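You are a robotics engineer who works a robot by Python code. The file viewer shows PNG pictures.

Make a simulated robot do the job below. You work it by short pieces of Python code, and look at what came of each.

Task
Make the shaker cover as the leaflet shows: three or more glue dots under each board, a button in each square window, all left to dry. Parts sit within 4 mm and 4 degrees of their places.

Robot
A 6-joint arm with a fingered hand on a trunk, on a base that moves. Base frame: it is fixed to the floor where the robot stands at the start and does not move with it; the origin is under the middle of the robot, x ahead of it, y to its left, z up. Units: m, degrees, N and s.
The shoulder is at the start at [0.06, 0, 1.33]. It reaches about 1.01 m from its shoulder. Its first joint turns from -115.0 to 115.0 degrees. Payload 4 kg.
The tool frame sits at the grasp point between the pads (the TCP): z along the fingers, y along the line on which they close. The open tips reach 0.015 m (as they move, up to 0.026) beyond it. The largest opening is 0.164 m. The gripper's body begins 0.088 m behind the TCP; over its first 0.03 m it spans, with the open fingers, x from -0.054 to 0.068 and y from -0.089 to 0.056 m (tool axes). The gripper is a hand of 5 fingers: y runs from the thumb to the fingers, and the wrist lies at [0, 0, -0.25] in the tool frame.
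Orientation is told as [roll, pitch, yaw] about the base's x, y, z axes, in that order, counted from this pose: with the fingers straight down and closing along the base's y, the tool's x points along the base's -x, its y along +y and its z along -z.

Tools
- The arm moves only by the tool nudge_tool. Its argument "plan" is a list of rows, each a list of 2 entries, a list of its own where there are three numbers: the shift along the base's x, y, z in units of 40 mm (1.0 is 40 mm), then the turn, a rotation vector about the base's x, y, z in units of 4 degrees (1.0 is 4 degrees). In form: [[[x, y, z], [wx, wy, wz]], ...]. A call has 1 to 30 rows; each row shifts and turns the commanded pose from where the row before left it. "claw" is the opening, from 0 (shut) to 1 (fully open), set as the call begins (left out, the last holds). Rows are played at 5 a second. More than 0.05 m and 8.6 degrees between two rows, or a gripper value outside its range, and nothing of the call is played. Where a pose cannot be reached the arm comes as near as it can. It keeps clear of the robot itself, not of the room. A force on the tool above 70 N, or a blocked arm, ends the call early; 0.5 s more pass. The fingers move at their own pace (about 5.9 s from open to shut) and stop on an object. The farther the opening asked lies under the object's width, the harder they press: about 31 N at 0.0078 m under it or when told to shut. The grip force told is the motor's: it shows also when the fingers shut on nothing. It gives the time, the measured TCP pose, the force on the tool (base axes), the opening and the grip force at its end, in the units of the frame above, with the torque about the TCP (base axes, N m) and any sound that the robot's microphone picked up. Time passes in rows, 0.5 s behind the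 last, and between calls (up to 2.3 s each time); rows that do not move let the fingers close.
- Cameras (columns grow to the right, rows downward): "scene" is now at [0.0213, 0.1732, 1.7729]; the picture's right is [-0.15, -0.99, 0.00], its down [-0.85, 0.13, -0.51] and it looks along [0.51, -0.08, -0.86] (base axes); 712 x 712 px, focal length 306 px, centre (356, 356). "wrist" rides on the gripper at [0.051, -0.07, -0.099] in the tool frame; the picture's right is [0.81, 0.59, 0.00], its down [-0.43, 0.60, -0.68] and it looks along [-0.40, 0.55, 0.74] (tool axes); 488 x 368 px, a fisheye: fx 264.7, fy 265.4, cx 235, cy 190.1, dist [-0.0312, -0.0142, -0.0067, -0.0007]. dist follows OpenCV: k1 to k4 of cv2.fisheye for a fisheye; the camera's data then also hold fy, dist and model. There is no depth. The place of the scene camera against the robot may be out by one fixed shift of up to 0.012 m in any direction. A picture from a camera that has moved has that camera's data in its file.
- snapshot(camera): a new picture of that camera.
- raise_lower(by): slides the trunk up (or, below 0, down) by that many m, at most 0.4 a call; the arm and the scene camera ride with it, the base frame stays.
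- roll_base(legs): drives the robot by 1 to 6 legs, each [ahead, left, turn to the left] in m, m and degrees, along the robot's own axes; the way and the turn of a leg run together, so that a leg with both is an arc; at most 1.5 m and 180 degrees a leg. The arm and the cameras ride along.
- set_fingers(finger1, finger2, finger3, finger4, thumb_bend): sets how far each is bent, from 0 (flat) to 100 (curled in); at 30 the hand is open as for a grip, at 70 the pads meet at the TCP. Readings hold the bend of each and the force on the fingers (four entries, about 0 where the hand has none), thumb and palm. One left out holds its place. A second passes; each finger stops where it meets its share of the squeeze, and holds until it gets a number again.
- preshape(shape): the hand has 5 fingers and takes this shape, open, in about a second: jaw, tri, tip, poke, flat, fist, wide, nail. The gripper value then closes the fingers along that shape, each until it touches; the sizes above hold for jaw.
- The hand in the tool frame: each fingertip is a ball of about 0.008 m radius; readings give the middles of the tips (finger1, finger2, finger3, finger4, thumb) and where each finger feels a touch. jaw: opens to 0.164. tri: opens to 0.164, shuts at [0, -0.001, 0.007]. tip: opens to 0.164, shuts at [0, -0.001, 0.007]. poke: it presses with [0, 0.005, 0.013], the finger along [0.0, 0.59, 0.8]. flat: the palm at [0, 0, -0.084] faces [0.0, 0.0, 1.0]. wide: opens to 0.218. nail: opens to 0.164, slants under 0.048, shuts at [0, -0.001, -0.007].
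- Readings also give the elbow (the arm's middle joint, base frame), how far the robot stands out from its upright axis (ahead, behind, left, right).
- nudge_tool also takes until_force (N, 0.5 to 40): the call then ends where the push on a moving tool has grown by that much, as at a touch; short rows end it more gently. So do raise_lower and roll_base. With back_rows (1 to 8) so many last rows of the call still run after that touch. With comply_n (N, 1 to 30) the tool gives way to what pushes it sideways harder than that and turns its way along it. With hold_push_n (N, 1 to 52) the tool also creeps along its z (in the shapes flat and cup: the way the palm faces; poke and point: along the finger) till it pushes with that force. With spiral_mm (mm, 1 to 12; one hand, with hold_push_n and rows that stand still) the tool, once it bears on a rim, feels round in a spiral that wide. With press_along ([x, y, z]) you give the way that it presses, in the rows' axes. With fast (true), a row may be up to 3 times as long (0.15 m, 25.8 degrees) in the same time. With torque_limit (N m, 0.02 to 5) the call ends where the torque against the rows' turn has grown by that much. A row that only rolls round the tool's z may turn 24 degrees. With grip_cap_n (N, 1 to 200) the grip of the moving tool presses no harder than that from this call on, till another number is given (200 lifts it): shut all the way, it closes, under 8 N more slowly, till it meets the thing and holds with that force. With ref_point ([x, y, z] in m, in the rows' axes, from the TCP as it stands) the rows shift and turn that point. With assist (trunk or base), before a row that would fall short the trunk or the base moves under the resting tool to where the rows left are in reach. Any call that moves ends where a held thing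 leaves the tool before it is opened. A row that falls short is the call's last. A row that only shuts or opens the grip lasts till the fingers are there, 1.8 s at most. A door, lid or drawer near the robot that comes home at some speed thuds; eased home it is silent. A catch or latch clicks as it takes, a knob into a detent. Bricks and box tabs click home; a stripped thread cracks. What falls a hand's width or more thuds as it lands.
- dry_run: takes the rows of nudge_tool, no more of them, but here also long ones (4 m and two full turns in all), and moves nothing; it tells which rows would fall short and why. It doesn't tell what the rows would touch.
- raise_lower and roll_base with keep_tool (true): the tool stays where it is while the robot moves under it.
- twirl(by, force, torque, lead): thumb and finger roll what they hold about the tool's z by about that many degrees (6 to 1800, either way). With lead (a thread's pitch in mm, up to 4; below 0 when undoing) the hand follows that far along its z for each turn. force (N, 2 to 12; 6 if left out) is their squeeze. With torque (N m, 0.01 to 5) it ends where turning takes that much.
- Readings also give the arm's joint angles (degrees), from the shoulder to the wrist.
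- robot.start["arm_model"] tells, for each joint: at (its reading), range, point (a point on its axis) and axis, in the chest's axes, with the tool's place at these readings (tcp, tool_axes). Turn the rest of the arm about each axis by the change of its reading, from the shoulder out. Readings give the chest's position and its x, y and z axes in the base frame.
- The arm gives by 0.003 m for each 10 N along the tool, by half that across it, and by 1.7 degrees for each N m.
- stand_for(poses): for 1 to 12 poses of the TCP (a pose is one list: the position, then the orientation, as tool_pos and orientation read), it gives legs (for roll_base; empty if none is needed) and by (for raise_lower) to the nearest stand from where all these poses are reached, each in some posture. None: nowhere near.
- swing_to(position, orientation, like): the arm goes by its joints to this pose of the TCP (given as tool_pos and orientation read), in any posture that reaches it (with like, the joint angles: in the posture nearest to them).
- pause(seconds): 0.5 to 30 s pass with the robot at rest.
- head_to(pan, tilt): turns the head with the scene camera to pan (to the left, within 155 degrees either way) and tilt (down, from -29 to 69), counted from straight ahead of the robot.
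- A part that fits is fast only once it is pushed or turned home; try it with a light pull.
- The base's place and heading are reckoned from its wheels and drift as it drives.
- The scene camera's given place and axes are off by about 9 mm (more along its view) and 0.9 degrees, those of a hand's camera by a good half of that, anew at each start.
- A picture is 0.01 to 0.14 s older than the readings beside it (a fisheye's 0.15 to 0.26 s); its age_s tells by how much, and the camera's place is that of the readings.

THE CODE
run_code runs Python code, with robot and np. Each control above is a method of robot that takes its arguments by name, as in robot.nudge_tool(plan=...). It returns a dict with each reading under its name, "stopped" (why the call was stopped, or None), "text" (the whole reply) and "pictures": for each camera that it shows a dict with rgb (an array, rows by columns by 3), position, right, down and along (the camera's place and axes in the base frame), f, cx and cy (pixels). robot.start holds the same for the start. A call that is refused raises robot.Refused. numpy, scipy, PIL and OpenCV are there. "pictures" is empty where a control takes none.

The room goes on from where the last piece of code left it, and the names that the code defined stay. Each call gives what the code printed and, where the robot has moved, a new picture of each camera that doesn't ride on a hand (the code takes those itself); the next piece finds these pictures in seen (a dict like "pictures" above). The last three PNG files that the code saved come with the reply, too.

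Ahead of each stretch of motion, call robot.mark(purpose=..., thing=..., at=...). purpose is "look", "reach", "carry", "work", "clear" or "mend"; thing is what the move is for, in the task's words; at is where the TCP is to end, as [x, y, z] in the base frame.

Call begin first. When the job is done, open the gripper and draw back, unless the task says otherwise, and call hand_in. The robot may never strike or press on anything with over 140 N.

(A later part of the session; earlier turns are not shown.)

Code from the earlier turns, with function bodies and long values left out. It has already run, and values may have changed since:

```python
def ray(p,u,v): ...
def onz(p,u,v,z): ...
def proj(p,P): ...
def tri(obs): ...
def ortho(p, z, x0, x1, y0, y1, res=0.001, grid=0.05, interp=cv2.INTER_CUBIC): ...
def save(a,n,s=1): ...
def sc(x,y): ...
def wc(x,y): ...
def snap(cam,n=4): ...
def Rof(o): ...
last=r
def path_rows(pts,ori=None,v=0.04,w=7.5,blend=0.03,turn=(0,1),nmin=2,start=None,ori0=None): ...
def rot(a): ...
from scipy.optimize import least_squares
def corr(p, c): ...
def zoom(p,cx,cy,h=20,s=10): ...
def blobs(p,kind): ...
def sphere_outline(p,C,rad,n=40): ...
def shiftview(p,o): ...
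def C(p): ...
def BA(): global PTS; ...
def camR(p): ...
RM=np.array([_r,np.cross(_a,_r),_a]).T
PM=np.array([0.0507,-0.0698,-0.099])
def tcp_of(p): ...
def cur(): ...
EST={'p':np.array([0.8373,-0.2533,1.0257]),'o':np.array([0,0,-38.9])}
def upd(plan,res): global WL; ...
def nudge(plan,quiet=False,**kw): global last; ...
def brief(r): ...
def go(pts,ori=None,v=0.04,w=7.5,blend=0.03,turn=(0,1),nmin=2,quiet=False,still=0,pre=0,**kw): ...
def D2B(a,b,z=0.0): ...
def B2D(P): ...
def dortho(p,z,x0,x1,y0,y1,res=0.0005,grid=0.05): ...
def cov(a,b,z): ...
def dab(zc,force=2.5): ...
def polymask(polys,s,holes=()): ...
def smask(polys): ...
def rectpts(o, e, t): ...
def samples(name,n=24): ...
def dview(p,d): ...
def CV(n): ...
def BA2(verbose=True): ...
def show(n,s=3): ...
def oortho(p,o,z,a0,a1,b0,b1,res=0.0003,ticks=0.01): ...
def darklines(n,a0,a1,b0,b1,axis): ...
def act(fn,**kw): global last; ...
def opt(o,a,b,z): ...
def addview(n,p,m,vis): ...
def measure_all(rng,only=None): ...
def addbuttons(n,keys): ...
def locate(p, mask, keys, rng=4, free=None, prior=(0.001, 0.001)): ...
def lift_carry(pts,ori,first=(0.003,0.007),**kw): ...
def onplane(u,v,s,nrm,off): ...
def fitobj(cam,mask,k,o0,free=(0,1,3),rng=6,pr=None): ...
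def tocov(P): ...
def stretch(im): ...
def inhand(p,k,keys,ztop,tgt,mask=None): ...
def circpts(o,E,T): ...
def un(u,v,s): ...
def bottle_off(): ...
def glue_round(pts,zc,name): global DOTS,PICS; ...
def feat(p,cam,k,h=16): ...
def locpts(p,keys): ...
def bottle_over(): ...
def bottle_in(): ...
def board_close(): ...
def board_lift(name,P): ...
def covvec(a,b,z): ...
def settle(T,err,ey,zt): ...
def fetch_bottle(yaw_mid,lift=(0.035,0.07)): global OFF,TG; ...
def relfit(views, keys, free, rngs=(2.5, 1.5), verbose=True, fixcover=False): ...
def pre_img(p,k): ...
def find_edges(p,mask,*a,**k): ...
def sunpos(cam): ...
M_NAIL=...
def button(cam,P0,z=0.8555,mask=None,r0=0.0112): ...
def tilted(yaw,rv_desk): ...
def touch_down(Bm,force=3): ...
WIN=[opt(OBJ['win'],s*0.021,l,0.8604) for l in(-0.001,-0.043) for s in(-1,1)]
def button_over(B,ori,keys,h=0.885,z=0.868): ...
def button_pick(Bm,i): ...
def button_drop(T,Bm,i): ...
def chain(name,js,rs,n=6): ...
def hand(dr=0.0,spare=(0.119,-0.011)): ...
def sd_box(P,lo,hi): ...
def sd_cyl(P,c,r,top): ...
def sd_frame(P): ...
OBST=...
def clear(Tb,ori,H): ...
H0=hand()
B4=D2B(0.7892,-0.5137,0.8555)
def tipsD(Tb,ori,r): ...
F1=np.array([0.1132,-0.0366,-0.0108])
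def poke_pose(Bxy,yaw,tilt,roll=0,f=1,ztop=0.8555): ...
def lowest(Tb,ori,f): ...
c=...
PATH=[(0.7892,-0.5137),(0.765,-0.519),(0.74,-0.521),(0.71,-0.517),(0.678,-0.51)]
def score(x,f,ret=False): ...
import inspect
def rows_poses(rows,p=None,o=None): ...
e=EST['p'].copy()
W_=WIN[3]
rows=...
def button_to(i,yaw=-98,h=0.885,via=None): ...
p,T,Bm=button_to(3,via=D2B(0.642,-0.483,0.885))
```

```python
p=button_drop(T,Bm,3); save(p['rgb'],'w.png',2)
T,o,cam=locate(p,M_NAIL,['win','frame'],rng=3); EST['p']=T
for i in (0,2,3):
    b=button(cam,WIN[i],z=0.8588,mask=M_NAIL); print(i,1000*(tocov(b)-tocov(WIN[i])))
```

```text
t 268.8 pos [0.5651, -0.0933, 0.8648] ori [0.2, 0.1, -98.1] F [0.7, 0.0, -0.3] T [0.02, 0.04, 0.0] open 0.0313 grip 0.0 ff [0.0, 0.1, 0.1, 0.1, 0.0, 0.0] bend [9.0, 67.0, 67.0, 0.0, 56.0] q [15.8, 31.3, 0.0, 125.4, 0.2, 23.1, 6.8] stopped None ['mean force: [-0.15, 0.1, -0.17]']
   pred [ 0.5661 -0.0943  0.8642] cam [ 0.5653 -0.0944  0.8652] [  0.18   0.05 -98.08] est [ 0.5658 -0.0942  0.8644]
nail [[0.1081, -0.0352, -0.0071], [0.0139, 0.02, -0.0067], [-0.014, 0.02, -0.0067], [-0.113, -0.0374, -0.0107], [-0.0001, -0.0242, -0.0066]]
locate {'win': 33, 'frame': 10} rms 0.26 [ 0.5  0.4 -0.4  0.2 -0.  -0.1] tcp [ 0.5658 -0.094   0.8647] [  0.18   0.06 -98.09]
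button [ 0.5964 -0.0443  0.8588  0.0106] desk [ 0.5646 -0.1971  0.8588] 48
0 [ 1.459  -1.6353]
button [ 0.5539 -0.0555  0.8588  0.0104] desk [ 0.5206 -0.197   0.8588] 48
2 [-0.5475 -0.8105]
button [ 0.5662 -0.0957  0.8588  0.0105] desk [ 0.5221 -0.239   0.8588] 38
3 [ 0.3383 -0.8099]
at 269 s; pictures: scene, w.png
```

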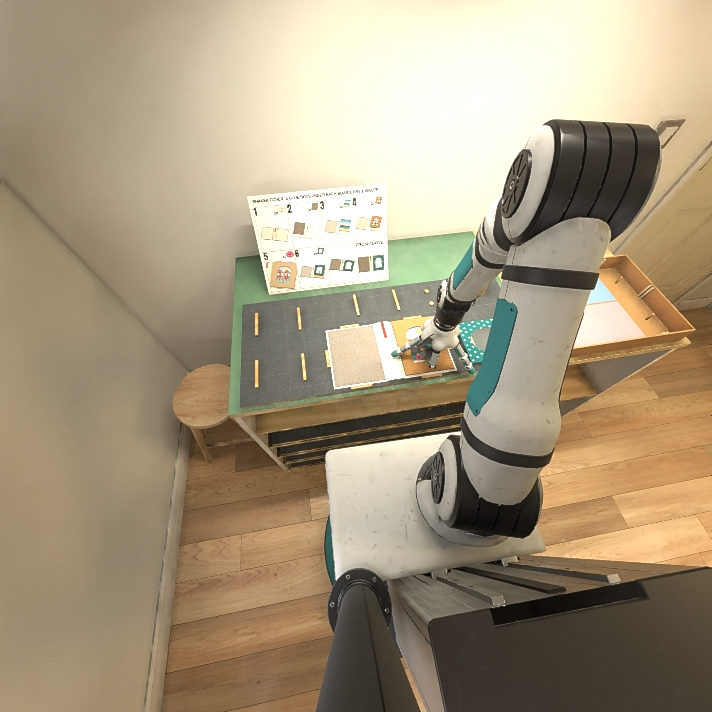

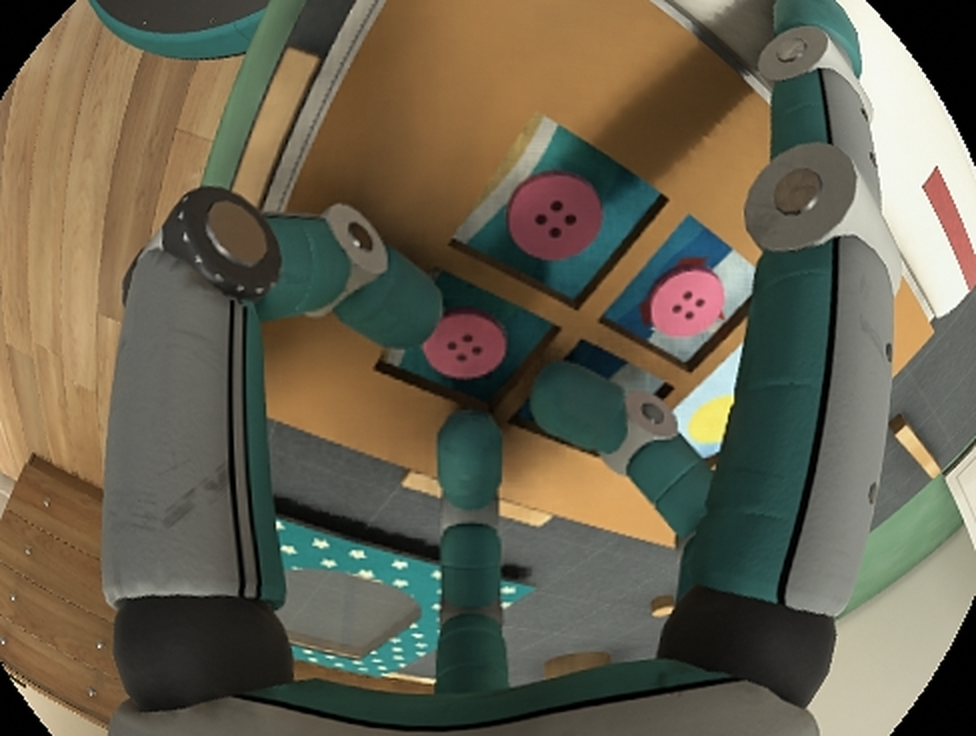

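```python
print(F1, last['fingertips'])
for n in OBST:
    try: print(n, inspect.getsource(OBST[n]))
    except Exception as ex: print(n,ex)
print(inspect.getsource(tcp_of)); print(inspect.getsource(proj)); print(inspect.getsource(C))
Tp,op=poke_pose(B4,-82.6,42.5,-11.5,1); print(Tp,B2D(Tp),op,clear(Tp,op,H0),lowest(Tp,op,1))
for q in PATH:
    t_,o_=poke_pose(D2B(*q,0),-82.6,42.5,-11.5,1); print(q,np.round(B2D(t_),3),clear(t_,o_,H0))
```

```text
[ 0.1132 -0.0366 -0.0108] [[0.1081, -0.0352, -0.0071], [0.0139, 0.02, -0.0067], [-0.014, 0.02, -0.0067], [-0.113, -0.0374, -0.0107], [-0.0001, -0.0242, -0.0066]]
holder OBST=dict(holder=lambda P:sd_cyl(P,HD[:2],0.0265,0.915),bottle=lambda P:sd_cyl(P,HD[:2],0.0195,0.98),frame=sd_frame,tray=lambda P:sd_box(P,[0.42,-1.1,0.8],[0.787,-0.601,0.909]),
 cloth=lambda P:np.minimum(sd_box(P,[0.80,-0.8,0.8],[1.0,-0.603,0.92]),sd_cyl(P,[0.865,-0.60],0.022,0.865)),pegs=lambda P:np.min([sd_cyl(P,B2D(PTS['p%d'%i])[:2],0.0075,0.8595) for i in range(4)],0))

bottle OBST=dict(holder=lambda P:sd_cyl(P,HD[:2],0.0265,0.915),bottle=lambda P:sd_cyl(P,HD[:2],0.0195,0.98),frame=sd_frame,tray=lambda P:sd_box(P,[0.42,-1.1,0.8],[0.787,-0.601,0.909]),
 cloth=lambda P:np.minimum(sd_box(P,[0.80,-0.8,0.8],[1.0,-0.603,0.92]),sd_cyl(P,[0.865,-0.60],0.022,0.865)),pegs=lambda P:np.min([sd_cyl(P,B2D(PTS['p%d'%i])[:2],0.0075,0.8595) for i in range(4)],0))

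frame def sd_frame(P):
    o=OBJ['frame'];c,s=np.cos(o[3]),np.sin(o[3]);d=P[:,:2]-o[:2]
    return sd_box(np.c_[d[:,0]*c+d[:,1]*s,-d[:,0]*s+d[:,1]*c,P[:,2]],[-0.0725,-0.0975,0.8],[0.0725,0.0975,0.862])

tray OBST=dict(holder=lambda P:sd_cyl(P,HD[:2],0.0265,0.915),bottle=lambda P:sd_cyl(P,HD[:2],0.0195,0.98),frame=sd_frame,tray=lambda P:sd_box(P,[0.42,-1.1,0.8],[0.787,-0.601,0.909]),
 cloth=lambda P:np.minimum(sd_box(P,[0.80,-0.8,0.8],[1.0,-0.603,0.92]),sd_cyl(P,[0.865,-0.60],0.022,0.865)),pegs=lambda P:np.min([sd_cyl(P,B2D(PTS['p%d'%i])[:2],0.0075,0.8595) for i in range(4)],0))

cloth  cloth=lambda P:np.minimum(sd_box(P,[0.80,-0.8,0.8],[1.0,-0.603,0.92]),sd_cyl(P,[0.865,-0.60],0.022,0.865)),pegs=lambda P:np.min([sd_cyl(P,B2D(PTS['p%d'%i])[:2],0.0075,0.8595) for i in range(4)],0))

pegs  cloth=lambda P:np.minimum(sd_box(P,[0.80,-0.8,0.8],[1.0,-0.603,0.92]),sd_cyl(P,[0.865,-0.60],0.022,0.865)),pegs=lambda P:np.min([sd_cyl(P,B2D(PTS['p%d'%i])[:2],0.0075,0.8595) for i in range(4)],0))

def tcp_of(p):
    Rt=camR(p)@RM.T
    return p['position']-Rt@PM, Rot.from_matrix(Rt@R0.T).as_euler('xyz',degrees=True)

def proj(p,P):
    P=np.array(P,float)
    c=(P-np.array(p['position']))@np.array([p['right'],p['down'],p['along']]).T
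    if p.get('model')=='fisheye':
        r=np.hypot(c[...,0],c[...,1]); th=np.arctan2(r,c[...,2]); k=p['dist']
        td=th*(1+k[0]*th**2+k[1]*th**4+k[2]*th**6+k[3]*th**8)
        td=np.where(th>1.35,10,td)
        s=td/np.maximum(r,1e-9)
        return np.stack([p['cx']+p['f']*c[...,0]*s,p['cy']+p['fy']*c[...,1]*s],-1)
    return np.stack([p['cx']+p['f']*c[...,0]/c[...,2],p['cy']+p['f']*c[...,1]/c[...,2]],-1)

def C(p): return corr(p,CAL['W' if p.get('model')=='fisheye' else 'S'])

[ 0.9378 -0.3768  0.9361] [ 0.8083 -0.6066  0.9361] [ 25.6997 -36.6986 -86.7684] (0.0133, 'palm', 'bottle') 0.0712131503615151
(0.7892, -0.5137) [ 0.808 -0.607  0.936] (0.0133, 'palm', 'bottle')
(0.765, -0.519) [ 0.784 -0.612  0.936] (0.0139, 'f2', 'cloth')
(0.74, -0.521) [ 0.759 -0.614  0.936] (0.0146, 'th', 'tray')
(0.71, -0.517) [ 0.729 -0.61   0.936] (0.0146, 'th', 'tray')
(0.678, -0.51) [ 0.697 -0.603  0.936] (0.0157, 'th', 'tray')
at 269 s; pictures: none, as the robot has not moved
```

```python
PK=(-82.6,42.5,-11.5,1)
def pk(a,b,h): return poke_pose(D2B(a,b,0),*PK)[0]+[0,0,h]
e=EST['p'].copy()
b4=B2D(B4)
pts=[e+D2B(0.004,-0.01,0.035),pk(0.66,-0.515,0.035),pk(0.75,-0.524,0.025),pk(b4[0],b4[1],0.016),pk(b4[0],b4[1],0.008)]
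rows=path_rows(pts,op,0.035,6,0.02,(0.07,0.7),2,start=e,ori0=EST['o'])
print(len(rows))
for p_,o_ in rows_poses(rows): print(np.round(B2D(p_),3),np.round(o_,1),clear(p_,o_,H0),'tip',np.round(B2D(p_+Rof(o_)@F1),3),'wrist',np.round(B2D(p_+Rof(o_)@[0,0,-0.25]),3))
print(robot.dry_run(plan=rows)['text'])
print(robot.start['arm_model'])
```

```text
18
[ 0.524 -0.241  0.878] [  0.1   0.  -98.1] (0.0343, 'f4', 'frame') tip [ 0.534 -0.123  0.889] wrist [ 0.523 -0.241  1.128]
[ 0.53  -0.256  0.9  ] [  0.3  -0.2 -98. ] (0.0465, 'f4', 'frame') tip [ 0.54  -0.137  0.91 ] wrist [ 0.529 -0.254  1.15 ]
[ 0.543 -0.287  0.908] [  2.8  -3.8 -96.9] (0.055, 'f4', 'frame') tip [ 0.551 -0.168  0.909] wrist [ 0.538 -0.267  1.157]
[ 0.556 -0.318  0.914] [  5.3  -7.4 -95.8] (0.0555, 'f3', 'frame') tip [ 0.562 -0.199  0.907] wrist [ 0.546 -0.28   1.161]
[ 0.57 -0.35  0.92] [  7.8 -11.  -94.7] (0.0547, 'th', 'frame') tip [ 0.572 -0.232  0.904] wrist [ 0.554 -0.294  1.163]
[ 0.583 -0.382  0.926] [ 10.3 -14.6 -93.6] (0.0598, 'th', 'frame') tip [ 0.582 -0.265  0.902] wrist [ 0.561 -0.309  1.164]
[ 0.597 -0.413  0.933] [ 12.8 -18.2 -92.5] (0.0492, 'f1', 'frame') tip [ 0.593 -0.299  0.9  ] wrist [ 0.567 -0.324  1.164]
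[ 0.61  -0.445  0.939] [ 15.3 -21.8 -91.4] (0.0286, 'f1', 'frame') tip [ 0.603 -0.333  0.897] wrist [ 0.572 -0.34   1.163]
[ 0.623 -0.476  0.945] [ 17.8 -25.4 -90.2] (0.0258, 'f1', 'frame') tip [ 0.613 -0.368  0.896] wrist [ 0.576 -0.358  1.16 ]
[ 0.637 -0.508  0.951] [ 20.3 -29.  -89.1] (0.0244, 'f1', 'frame') tip [ 0.624 -0.404  0.894] wrist [ 0.58  -0.377  1.156]
[ 0.65  -0.54   0.958] [ 22.8 -32.6 -88. ] (0.0253, 'f1', 'frame') tip [ 0.634 -0.44   0.893] wrist [ 0.584 -0.397  1.152]
[ 0.664 -0.571  0.964] [ 25.3 -36.2 -86.9] (0.0293, 'f1', 'frame') tip [ 0.645 -0.478  0.892] wrist [ 0.586 -0.419  1.146]
[ 0.679 -0.602  0.969] [ 25.7 -36.7 -86.8] (0.0425, 'f1', 'frame') tip [ 0.66  -0.509  0.897] wrist [ 0.601 -0.448  1.15 ]
[ 0.712 -0.611  0.967] [ 25.7 -36.7 -86.8] (0.046, 'th', 'tray') tip [ 0.693 -0.518  0.895] wrist [ 0.633 -0.457  1.148]
[ 0.747 -0.615  0.964] [ 25.7 -36.7 -86.8] (0.03, 'f1', 'holder') tip [ 0.727 -0.522  0.891] wrist [ 0.668 -0.461  1.144]
[ 0.781 -0.614  0.958] [ 25.7 -36.7 -86.8] (0.0238, 'f1', 'holder') tip [ 0.762 -0.521  0.886] wrist [ 0.702 -0.46   1.139]
[ 0.803 -0.608  0.953] [ 25.7 -36.7 -86.8] (0.0233, 'cam', 'bottle') tip [ 0.784 -0.515  0.88 ] wrist [ 0.724 -0.454  1.133]
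[ 0.808 -0.607  0.944] [ 25.7 -36.7 -86.8] (0.0179, 'cam', 'bottle') tip [ 0.789 -0.514  0.872] wrist [ 0.73  -0.453  1.125]
every row is in reach
fingertips at the last pose, as now bent (base frame): [[0.899, -0.297, 0.872], [0.952, -0.355, 0.947], [0.953, -0.378, 0.964], [0.905, -0.473, 1.005], [0.913, -0.38, 0.94]]
{'at': [32.64, 16.78, 0.0, 119.16, -0.01, 44.06, -122.63], 'range': [[-112.0, 112.0], [-18.0, 155.0], [0.0, 0.0], [2.0, 147.0], [-164.0, 164.0], [-81.0, 81.0], [-172.0, 172.0]], 'point': [[0.0588, 0.0, -0.0996], [0.0587, 0.0, 0.0004], [0.0843, -0.0165, 0.1017], [0.1755, -0.0751, 0.327], [0.2749, -0.1387, 0.2612], [0.4361, -0.2418, 0.0639], [0.4362, -0.2418, -0.0061]], 'axis': [[0.001, 0.0, -1.0], [0.5394, 0.8421, 0.0005], [0.0, 0.0, 0.0], [0.5394, 0.8421, 0.0005], [0.5863, -0.3751, -0.718], [0.5393, 0.8421, 0.0004], [0.0009, -0.0001, -1.0]], 'slides': [False, False, False, False, False, False, False], 'tcp': [0.4364, -0.2418, -0.1861], 'tool_axes': [[-1.0, 0.0, -0.0009], [0.0, 1.0, -0.0001], [0.0009, -0.0001, -1.0]]}
at 269 s; pictures: scene
```

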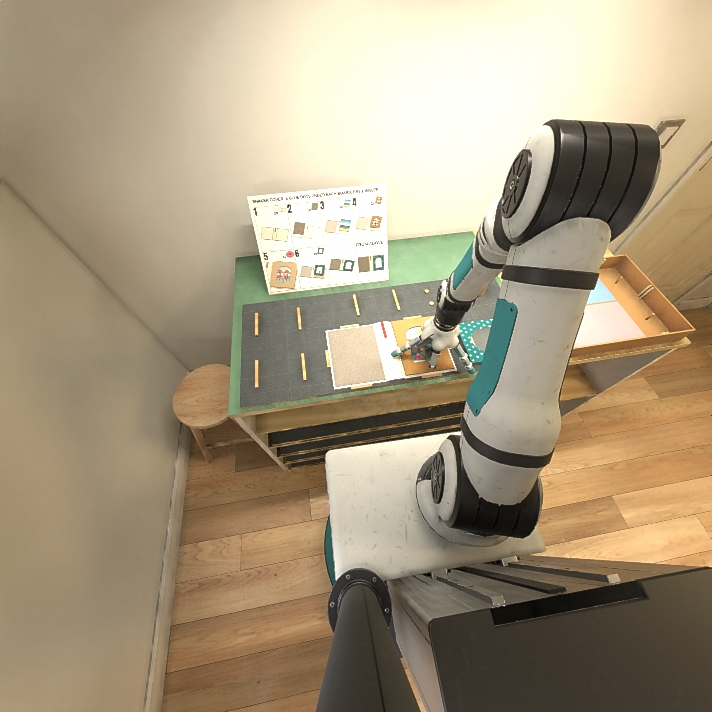

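```python
def parts(Tb,ori,H):
    Rt=Rof(ori); out={}
    for k,S in H.items():
        P=B2D(Tb+S[:,:3]@Rt.T)
        out[k]=min((round(float((f(P)-S[:,3]).min()),3),n) for n,f in OBST.items())
    return out
PP=np.array(PATH); PPs=np.stack([np.interp(np.linspace(0,4,13),range(5),PP[:,k]) for k in range(2)],1)
for q in PPs[:7]:
    t_=pk(*q,0); print(np.round(q,3),'cam',np.round(B2D(t_+Rof(op)@[0.051,-0.07,-0.099]),3),parts(t_,op,H0))
print(np.round(H0['palm'],3)); print(np.round(H0['cam'],3))
from scipy.optimize import minimize
Hb={k:v.copy() for k,v in H0.items()}; Hb['cam'][:,3]+=0.008
def cost(x): return -min(clear(*poke_pose(D2B(*q,0),*x,1),Hb)[0] for q in PPs)
for x0 in [PK[:3],(-75,45,-15),(-90,48,-10),(-70,40,-20)]:
    r=minimize(cost,x0,method='Nelder-Mead',options=dict(maxfev=150,initial_simplex=np.array(x0)+np.r_[np.zeros((1,3)),np.eye(3)*4])); print(np.round(r.x,1),r.fun)
ps=snap('scene',4); save(ps['rgb'][290:400,380:490],'s.png',8)
```

```text
[ 0.789 -0.514] cam [ 0.72  -0.511  0.953] {'f2': (0.016, 'cloth'), 'f3': (0.029, 'cloth'), 'th': (0.013, 'cloth'), 'f1': (0.025, 'holder'), 'f4': (0.082, 'tray'), 'palm': (0.013, 'bottle'), 'cam': (0.016, 'bottle')}
[ 0.781 -0.515] cam [ 0.712 -0.512  0.953] {'f2': (0.015, 'cloth'), 'f3': (0.029, 'cloth'), 'th': (0.015, 'tray'), 'f1': (0.023, 'holder'), 'f4': (0.082, 'tray'), 'palm': (0.013, 'bottle'), 'cam': (0.023, 'bottle')}
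[ 0.773 -0.517] cam [ 0.704 -0.514  0.953] {'f2': (0.015, 'cloth'), 'f3': (0.029, 'cloth'), 'th': (0.015, 'tray'), 'f1': (0.022, 'holder'), 'f4': (0.082, 'tray'), 'palm': (0.014, 'bottle'), 'cam': (0.031, 'bottle')}
[ 0.765 -0.519] cam [ 0.696 -0.516  0.953] {'f2': (0.014, 'cloth'), 'f3': (0.029, 'cloth'), 'th': (0.015, 'tray'), 'f1': (0.022, 'holder'), 'f4': (0.082, 'tray'), 'palm': (0.016, 'bottle'), 'cam': (0.038, 'bottle')}
[ 0.757 -0.52 ] cam [ 0.688 -0.517  0.953] {'f2': (0.015, 'cloth'), 'f3': (0.031, 'cloth'), 'th': (0.015, 'tray'), 'f1': (0.022, 'holder'), 'f4': (0.082, 'tray'), 'palm': (0.017, 'bottle'), 'cam': (0.045, 'bottle')}
[ 0.748 -0.52 ] cam [ 0.679 -0.517  0.953] {'f2': (0.018, 'cloth'), 'f3': (0.034, 'cloth'), 'th': (0.015, 'tray'), 'f1': (0.023, 'holder'), 'f4': (0.082, 'tray'), 'palm': (0.019, 'bottle'), 'cam': (0.052, 'bottle')}
[ 0.74  -0.521] cam [ 0.671 -0.518  0.953] {'f2': (0.022, 'cloth'), 'f3': (0.038, 'cloth'), 'th': (0.015, 'tray'), 'f1': (0.025, 'holder'), 'f4': (0.082, 'tray'), 'palm': (0.022, 'bottle'), 'cam': (0.059, 'bottle')}
[[ 0.044  0.    -0.096  0.012]
 [ 0.044  0.    -0.11   0.012]
 [ 0.044  0.    -0.125  0.012]
 [ 0.043  0.009 -0.096  0.012]
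 [ 0.043  0.009 -0.11   0.012]
 [ 0.043  0.009 -0.125  0.012]
 [ 0.04   0.018 -0.096  0.012]
 [ 0.04   0.018 -0.11   0.012]
 [ 0.04   0.018 -0.125  0.012]
 [ 0.036  0.026 -0.096  0.012]
 [ 0.036  0.026 -0.11   0.012]
 [ 0.036  0.026 -0.125  0.012]
 [ 0.029  0.033 -0.096  0.012]
 [ 0.029  0.033 -0.11   0.012]
 [ 0.029  0.033 -0.125  0.012]
 [ 0.022  0.038 -0.096  0.012]
 [ 0.022  0.038 -0.11   0.012]
 [ 0.022  0.038 -0.125  0.012]
 [ 0.014  0.042 -0.096  0.012]
 [ 0.014  0.042 -0.11   0.012]
 [ 0.014  0.042 -0.125  0.012]
 [ 0.005  0.044 -0.096  0.012]
 [ 0.005  0.044 -0.11   0.012]
 [ 0.005  0.044 -0.125  0.012]
 [-0.005  0.044 -0.096  0.012]
 [-0.005  0.044 -0.11   0.012]
 [-0.005  0.044 -0.125  0.012]
 [-0.014  0.042 -0.096  0.012]
 [-0.014  0.042 -0.11   0.012]
 [-0.014  0.042 -0.125  0.012]
 [-0.022  0.038 -0.096  0.012]
 [-0.022  0.038 -0.11   0.012]
 [-0.022  0.038 -0.125  0.012]
 [-0.029  0.033 -0.096  0.012]
 [-0.029  0.033 -0.11   0.012]
 [-0.029  0.033 -0.125  0.012]
 [-0.036  0.026 -0.096  0.012]
 [-0.036  0.026 -0.11   0.012]
 [-0.036  0.026 -0.125  0.012]
 [-0.04   0.018 -0.096  0.012]
 [-0.04   0.018 -0.11   0.012]
 [-0.04   0.018 -0.125  0.012]
 [-0.043  0.009 -0.096  0.012]
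 [-0.043  0.009 -0.11   0.012]
 [-0.043  0.009 -0.125  0.012]
 [-0.044  0.    -0.096  0.012]
 [-0.044  0.    -0.11   0.012]
 [-0.044  0.    -0.125  0.012]
 [-0.043 -0.009 -0.096  0.012]
 [-0.043 -0.009 -0.11   0.012]
 [-0.043 -0.009 -0.125  0.012]
 [-0.04  -0.018 -0.096  0.012]
 [-0.04  -0.018 -0.11   0.012]
 [-0.04  -0.018 -0.125  0.012]
 [-0.036 -0.026 -0.096  0.012]
 [-0.036 -0.026 -0.11   0.012]
 [-0.036 -0.026 -0.125  0.012]
 [-0.029 -0.033 -0.096  0.012]
 [-0.029 -0.033 -0.11   0.012]
 [-0.029 -0.033 -0.125  0.012]
 [-0.022 -0.038 -0.096  0.012]
 [-0.022 -0.038 -0.11   0.012]
 [-0.022 -0.038 -0.125  0.012]
 [-0.014 -0.042 -0.096  0.012]
 [-0.014 -0.042 -0.11   0.012]
 [-0.014 -0.042 -0.125  0.012]
 [-0.005 -0.044 -0.096  0.012]
 [-0.005 -0.044 -0.11   0.012]
 [-0.005 -0.044 -0.125  0.012]
 [ 0.005 -0.044 -0.096  0.012]
 [ 0.005 -0.044 -0.11   0.012]
 [ 0.005 -0.044 -0.125  0.012]
 [ 0.014 -0.042 -0.096  0.012]
 [ 0.014 -0.042 -0.11   0.012]
 [ 0.014 -0.042 -0.125  0.012]
 [ 0.022 -0.038 -0.096  0.012]
 [ 0.022 -0.038 -0.11   0.012]
 [ 0.022 -0.038 -0.125  0.012]
 [ 0.029 -0.033 -0.096  0.012]
 [ 0.029 -0.033 -0.11   0.012]
 [ 0.029 -0.033 -0.125  0.012]
 [ 0.036 -0.026 -0.096  0.012]
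 [ 0.036 -0.026 -0.11   0.012]
 [ 0.036 -0.026 -0.125  0.012]
 [ 0.04  -0.018 -0.096  0.012]
 [ 0.04  -0.018 -0.11   0.012]
 [ 0.04  -0.018 -0.125  0.012]
 [ 0.043 -0.009 -0.096  0.012]
 [ 0.043 -0.009 -0.11   0.012]
 [ 0.043 -0.009 -0.125  0.012]
 [ 0.     0.    -0.16   0.042]
 [ 0.     0.    -0.19   0.042]
 [ 0.     0.    -0.22   0.042]]
[[ 0.055 -0.076 -0.108  0.018]
 [ 0.045 -0.062 -0.13   0.012]
 [ 0.033 -0.045 -0.15   0.012]]
[-79.7  44.  -12.4] -0.0114
[-76.2  44.6 -10.6] -0.0107
[-83.   42.4 -14. ] -0.013
[-73.5  46.1 -17.2] -0.0099
at 269 s; pictures: s.png
```

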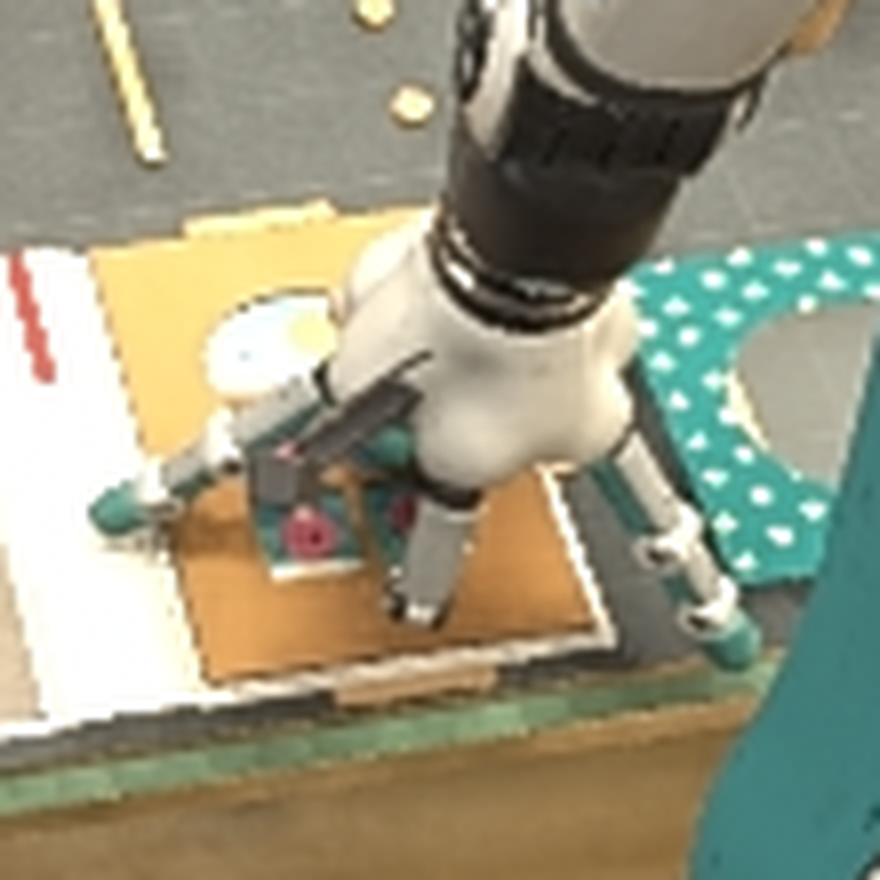

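```python
PK=(-83,42.4,-14,1); Tp,op=poke_pose(B4,*PK)
def vcam(Tb,ori):
    q=dict(WL); Rt=Rof(ori); Rc=Rt@RM
    q['position']=Tb+Rt@PM; q['right'],q['down'],q['along']=Rc[:,0],Rc[:,1],Rc[:,2]
    return q
print(tcp_of(vcam(Tp,op)),Tp,op)
pts=[e+D2B(0.004,-0.01,0.035),pk(0.66,-0.515,0.035),pk(0.75,-0.524,0.025),pk(b4[0],b4[1],0.016),pk(b4[0],b4[1],0.008)]
rows=path_rows(pts,op,0.035,6,0.02,(0.07,0.7),2,start=e,ori0=EST['o'])
for p_,o_ in rows_poses(rows)[9:]+[(Tp,op)]: print(np.round(B2D(p_+Rof(o_)@F1),3),clear(p_,o_,H0),np.round(2*proj(vcam(p_,o_),B4)))
```

```text
(array([ 0.9376, -0.3769,  0.936 ]), array([ 27.7781, -35.919 , -86.7117])) [ 0.9376 -0.3769  0.936 ] [ 27.7781 -35.919  -86.7117]
[ 0.624 -0.404  0.894] (0.0244, 'f1', 'frame') [710. 285.]
[ 0.634 -0.44   0.893] (0.0253, 'f1', 'frame') [757. 249.]
[ 0.645 -0.478  0.892] (0.0293, 'f1', 'frame') [813. 220.]
[ 0.66  -0.509  0.897] (0.0425, 'f1', 'frame') [869. 194.]
[ 0.693 -0.518  0.895] (0.0443, 'th', 'tray') [884. 153.]
[ 0.727 -0.522  0.891] (0.03, 'f1', 'holder') [884. 100.]
[ 0.762 -0.521  0.886] (0.024, 'f1', 'holder') [865.  32.]
[ 0.784 -0.515  0.88 ] (0.0245, 'f1', 'holder') [831. -17.]
[ 0.789 -0.514  0.872] (0.0186, 'th', 'cloth') [826. -16.]
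[ 0.789 -0.514  0.863] (0.013, 'th', 'cloth') [833.   3.]
at 269 s; pictures: none, as the robot has not moved
```

```python
robot.mark(purpose='reach',thing='button',at=list(map(float,Tp)))
pts=[e+D2B(0.004,-0.01,0.035),pk(0.66,-0.515,0.035),pk(0.75,-0.524,0.025),pk(b4[0],b4[1],0.018),pk(b4[0],b4[1],0.011)]
go(pts,op,v=0.03,w=5,blend=0.02,turn=(0.07,0.7),still=3,claw=0.2)
print(last['fingertips'])
p=snap('wrist',3); save(p['rgb'],'w.png',2)
tip=EST['p']+Rof(EST['o'])@last['fingertips'][0]; print('tip',B2D(tip),b4)
ps=snap('scene',4); print(proj(C(ps),B4)); save(ps['rgb'][200:340,440:580],'s.png',7)
```

```text
t 274.3 pos [0.9387, -0.3749, 0.9456] ori [28.0, -35.6, -87.0] F [-0.6, -0.2, -0.4] T [0.02, 0.0, -0.03] open 0.0313 grip 0.0 ff [0.1, 0.0, 0.1, 0.0, 0.0, 0.0] bend [9.0, 67.0, 67.0, 0.0, 56.0] q [28.9, 61.1, 0.0, 63.6, -54.9, 25.3, 18.2] stopped None ['mean force: [0.01, -0.08, -0.13]']
   pred [ 0.9376 -0.3769  0.947 ] cam [ 0.9392 -0.3773  0.9478] [ 28.16 -35.58 -87.02] est [ 0.9384 -0.3764  0.9468]
[[0.1081, -0.0352, -0.0071], [0.0139, 0.02, -0.0067], [-0.014, 0.02, -0.0067], [-0.1127, -0.0365, -0.0117], [-0.0001, -0.0242, -0.0066]]
tip [ 0.792  -0.5195  0.8753] [ 0.7892 -0.5137  0.8555]
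[486.926  280.2221]
at 274 s; pictures: scene, w.png, s.png
```

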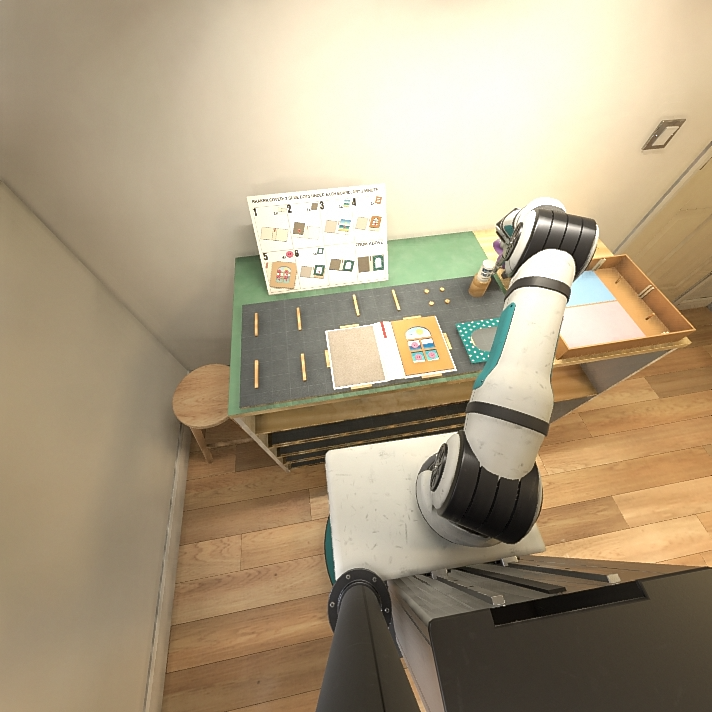

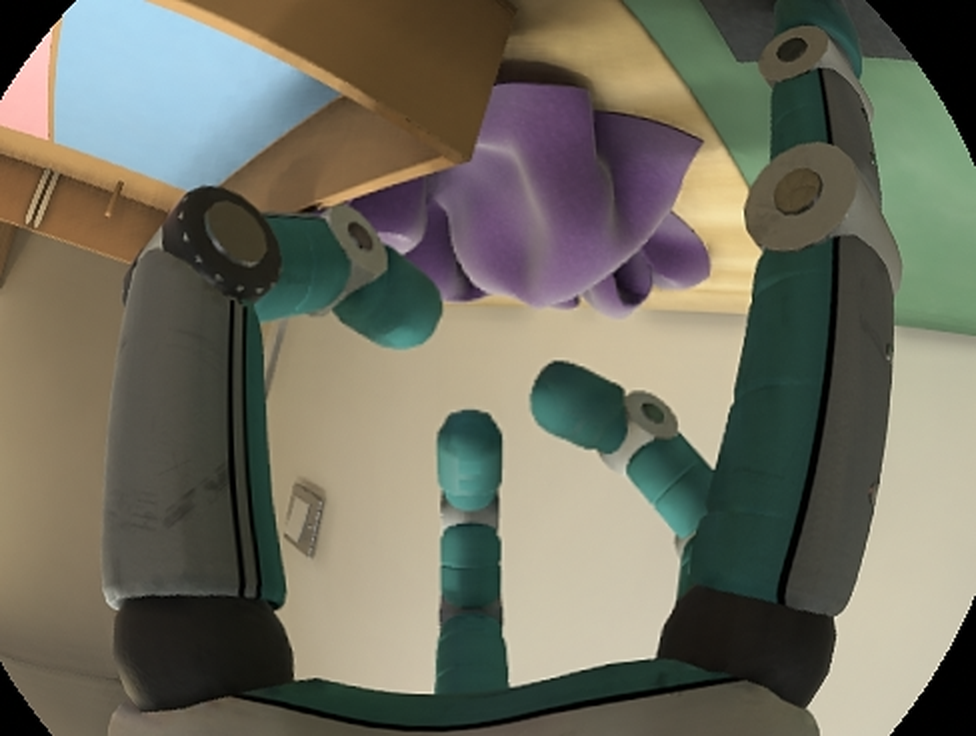

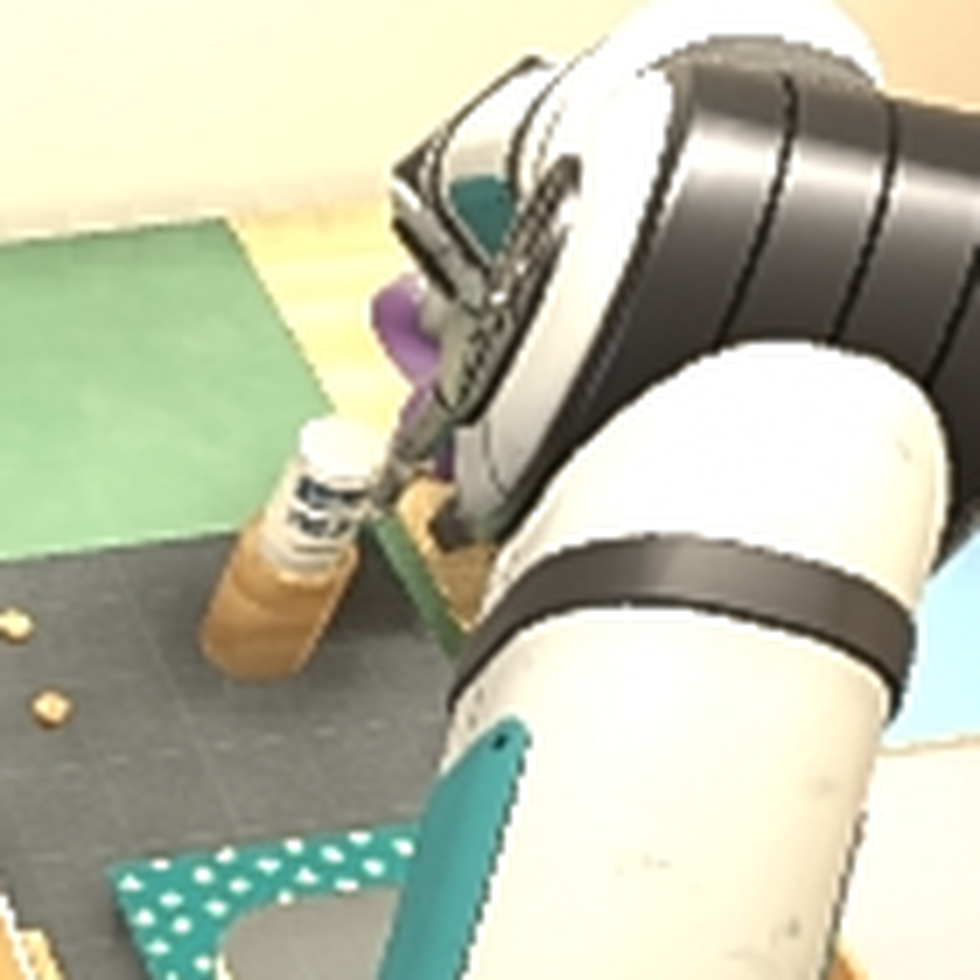

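```python
d=D2B(-0.002,0.005,0)
print(parts(EST['p']+d+[0,0,-0.013],EST['o'],H0))
nudge([[list((d/2+[0,0,-0.0035])/0.04),[0,0,0]]]*2+[[[0,0,-0.001/0.04],[0,0,0]]]*10,until_force=1.8)
tip=EST['p']+Rof(EST['o'])@last['fingertips'][0]; print('tip',B2D(tip),b4,last['fingertips'][0])
p=snap('wrist',3); save(p['rgb'][0:90,340:460],'w.png',8)
print(2*proj(C(p),B4))
```

```text
{'f2': (0.019, 'cloth'), 'f3': (0.027, 'cloth'), 'th': (0.012, 'tray'), 'f1': (0.019, 'holder'), 'f4': (0.077, 'tray'), 'palm': (0.008, 'bottle'), 'cam': (0.018, 'bottle')}
t 276.6 pos [0.9348, -0.3713, 0.934] ori [28.0, -35.5, -87.1] F [-0.1, -0.2, 0.7] T [0.05, 0.01, -0.01] open 0.0316 grip 0.0 ff [1.0, 0.1, 0.1, 0.1, 0.0, 0.0] bend [2.0, 67.0, 67.0, 0.0, 56.0] q [28.7, 61.7, 0.0, 64.4, -57.2, 24.7, 20.9] stopped stopped in row 9: the force on the tool changed by as much as was asked; the commanded pose now lies on the row's line, as far along as the tool got ['touch: [[0.1172, -0.0419, -0.0061], -, -, -, -]', "stopped in row 9: the force on the tool changed by as much as was asked; the commanded pose now lies on the row's line, as far along as the tool got"]
   pred [ 0.9352 -0.3721  0.9298] cam [ 0.9346 -0.3726  0.9352] [ 28.04 -35.51 -87.03] est [ 0.9347 -0.3719  0.9346]
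tip [ 0.7883 -0.5117  0.8626] [ 0.7892 -0.5137  0.8555] [0.1101, -0.0365, -0.0086]
[806.347   -3.0017]
at 277 s; pictures: scene, w.png
```

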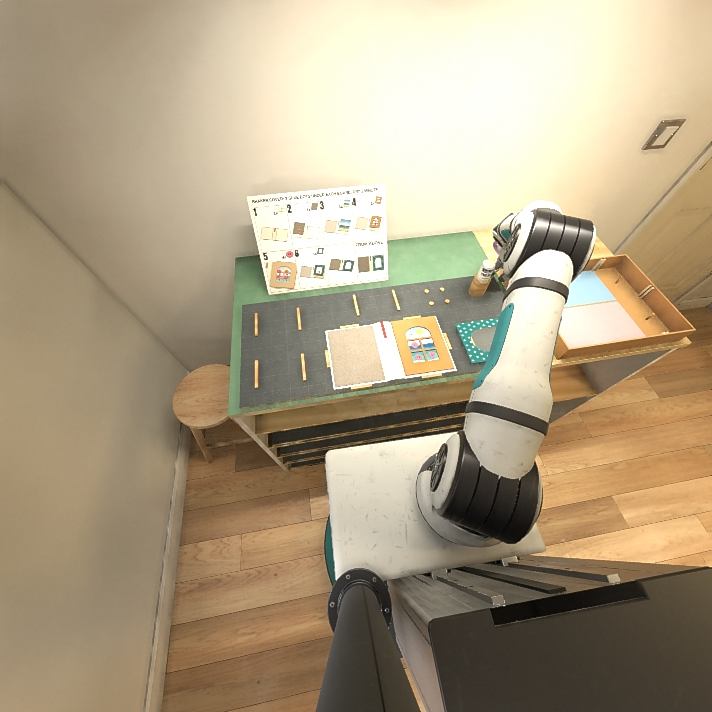

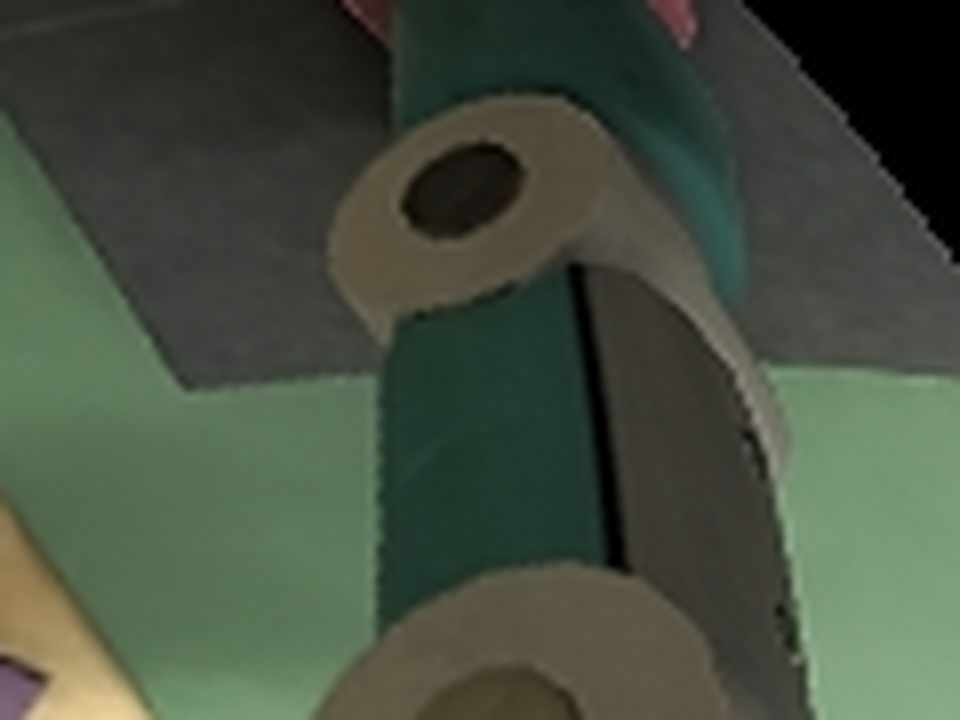

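```python
def pinkn(p):
    a=p['rgb'][0:40,360:450].astype(int); return int(((a[...,0]-a[...,1])>25).sum())
print(pinkn(p))
e0=EST['p'].copy(); t0=B2D(tip)
def dq(a,b): return D2B(a-t0[0],b-t0[1],0)+[e0[0],e0[1],EST['p'][2]]
robot.mark(purpose='work',thing='button',at=list(map(float,dq(0.678,-0.51))))
go([dq(0.768,-0.517)],None,v=0.006,hold_push_n=2,press_along=[0,0,-1])
tip=EST['p']+Rof(EST['o'])@last['fingertips'][0]; print('tip',B2D(tip),last['fingertips'][0])
p=snap('wrist',3); print(pinkn(p)); save(p['rgb'][0:90,340:460],'w.png',8)
```

```text
19
t 278.3 pos [0.9185, -0.381, 0.9335] ori [28.0, -35.3, -87.1] F [0.7, 0.4, 2.2] T [0.18, 0.08, -0.04] open 0.0316 grip 0.1 ff [2.1, 0.1, 0.1, 0.0, 0.1, 0.1] bend [0.0, 67.0, 67.0, 0.0, 56.0] q [29.9, 59.3, 0.0, 69.2, -61.3, 22.6, 24.8] stopped None ['touch: [[0.1175, -0.0394, -0.007], -, -, -, -]']
   pred [ 0.9165 -0.3823  0.9346] cam [ 0.9169 -0.3822  0.9339] [ 28.02 -35.43 -87.1 ] est [ 0.9169 -0.382   0.9343]
tip [ 0.7674 -0.5119  0.8624] [0.1137, -0.0372, -0.012]
191
at 278 s; pictures: scene, w.png
```

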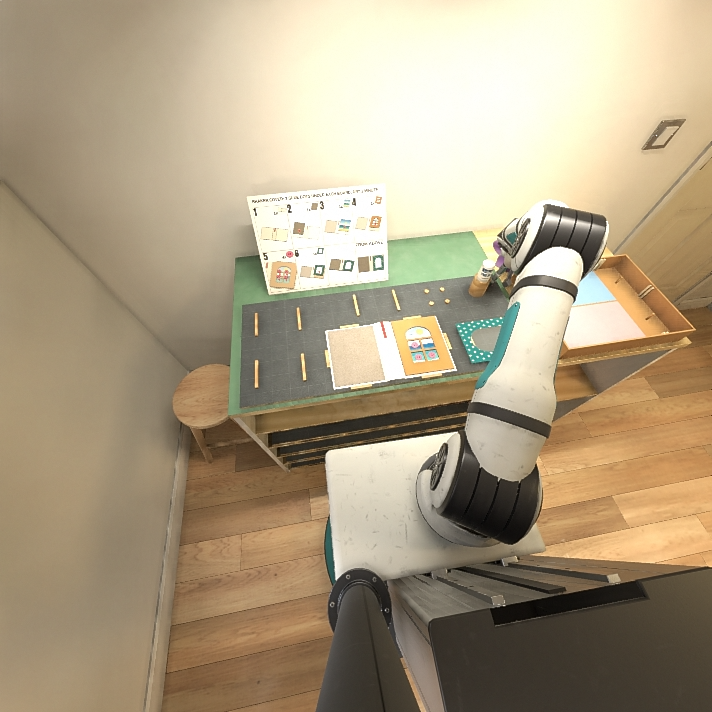

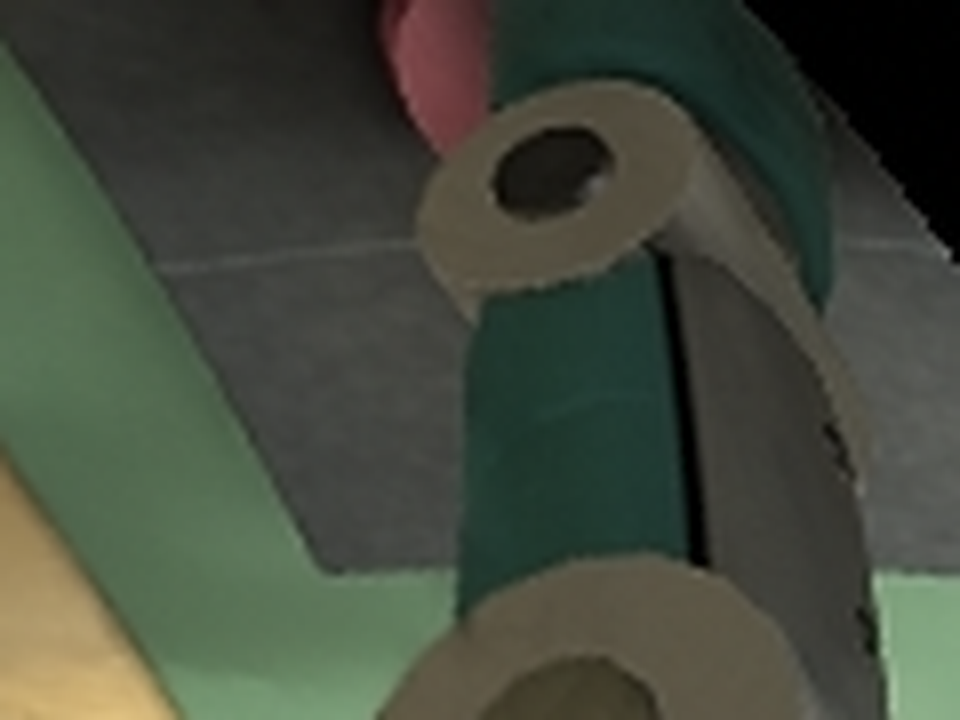

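```python
cam=C(p)
uv=np.array([(405,5),(396,50),(410,110),(440,155)])/8+[340-0.5,-0.5]
P=B2D(onz(cam,uv[:,0],uv[:,1],0.8555)); print(P)
s=least_squares(lambda x:np.linalg.norm(P[:,:2]-x,axis=1)-0.011,[0.775,-0.513]); print(s.x,s.fun)
print('mat corner',B2D(onz(cam,np.array([320/8+339.5]),np.array([570/8-0.5]),0.8524)))
print('reading tip',B2D(np.array(last['tool_pos'])+Rof(last['orientation'])@last['fingertips'][0]), 'touch',B2D(EST['p']+Rof(EST['o'])@[0.1175,-0.0394,-0.007]))
import cv2
im=cv2.resize(np.pad(p['rgb'][0:90,340:460],((30,0),(0,0),(0,0))),None,fx=8,fy=8,interpolation=cv2.INTER_CUBIC)
th=np.linspace(0,2*np.pi,60)
for c,col in [(b4[:2],(255,255,0)),(s.x,(0,255,0)),(B2D(tip)[:2],(0,128,255))]:
    q=proj(cam,np.array([D2B(c[0]+0.011*np.cos(t),c[1]+0.011*np.sin(t),0.8555) for t in th]))
    cv2.polylines(im,[np.int32((q-[339.5,-30.5])*8)],True,col,1)
save(im,'w.png',1)
```

```text
[[ 0.7694 -0.5249  0.8555]
 [ 0.7728 -0.5267  0.8555]
 [ 0.7775 -0.5275  0.8555]
 [ 0.7812 -0.5269  0.8555]]
[ 0.7769 -0.5166] [ 0.0001 -0.0001 -0.0001  0.0001]
mat corner [ 0.8254 -0.5491  0.8524]
reading tip [ 0.7696 -0.5108  0.8622] touch [ 0.7677 -0.5121  0.8558]
at 278 s; pictures: w.png
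```

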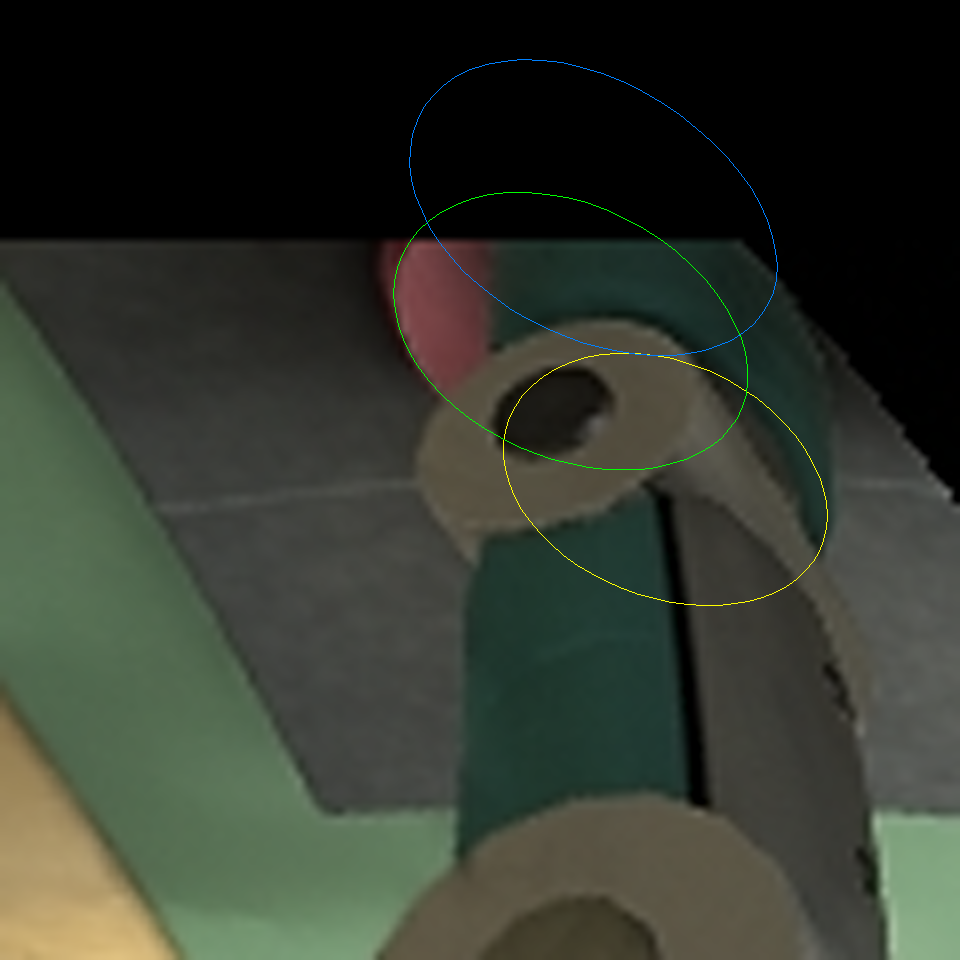

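```python
c0=C(vcam(np.array([0.9346,-0.3726,0.9352]),[28.04,-35.51,-87.03]))
uv=np.array([(358,0),(386,30),(686,48),(696,25),(692,2)])/8+[340-0.5,-0.5]
P=B2D(onz(c0,uv[:,0],uv[:,1],0.8555)); print(P)
s0=least_squares(lambda x:np.linalg.norm(P[:,:2]-x,axis=1)-0.011,[0.787,-0.513]); print(s0.x,s0.fun)
print('mat corner',B2D(onz(c0,np.array([187/8+339.5]),np.array([387/8-0.5]),0.8524)))
print(last['text'])
```

```text
[[ 0.7892 -0.5232  0.8555]
 [ 0.7916 -0.5224  0.8555]
 [ 0.7933 -0.5037  0.8555]
 [ 0.7914 -0.5024  0.8555]
 [ 0.7896 -0.5021  0.8555]]
[ 0.7867 -0.5125] [-0.0001  0.      0.      0.0001 -0.0002]
mat corner [ 0.8242 -0.548   0.8524]
clock: 278.3
tool_pos: [0.9185, -0.381, 0.9335]
orientation: [28.0, -35.3, -87.1]
wrist_force: [0.7, 0.4, 2.2]
wrist_torque: [0.18, 0.08, -0.04]
opening: 0.0316
gripper_force: 0.1
shape: nail
bend: [0.0, 67.0, 67.0, 0.0, 56.0]
finger forces: [2.1, 0.1, 0.1, 0.0, 0.1, 0.1]
fingertips: [[0.1137, -0.0372, -0.012], [0.0139, 0.02, -0.0067], [-0.014, 0.02, -0.0067], [-0.1127, -0.0365, -0.0117], [-0.0001, -0.0242, -0.0066]]
touch: [[0.1175, -0.0394, -0.007], -, -, -, -]
joint angles: [29.9, 59.3, 0.0, 69.2, -61.3, 22.6, 24.8]
elbow: [0.4632, -0.1703, 1.3364]
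joints allow a turn about the tool's z of: [140.0, -200.0]
trunk travel left (down, up): [-0.718, 0.272]
robot x, y, heading: [0.0916, -0.1024, 14.6]
stands out: [0.782, 0.332, 0.308, 0.578]
chest position: [0.0957, -0.1004, 1.1898]
chest axes: [[0.9676, 0.2525, -0.0019], [-0.2525, 0.9676, 0.0005], [0.002, 0.0, 1.0]]
head pan, tilt: [-8.8, 59.0]
at 278 s; pictures: none, as the robot has not moved
```

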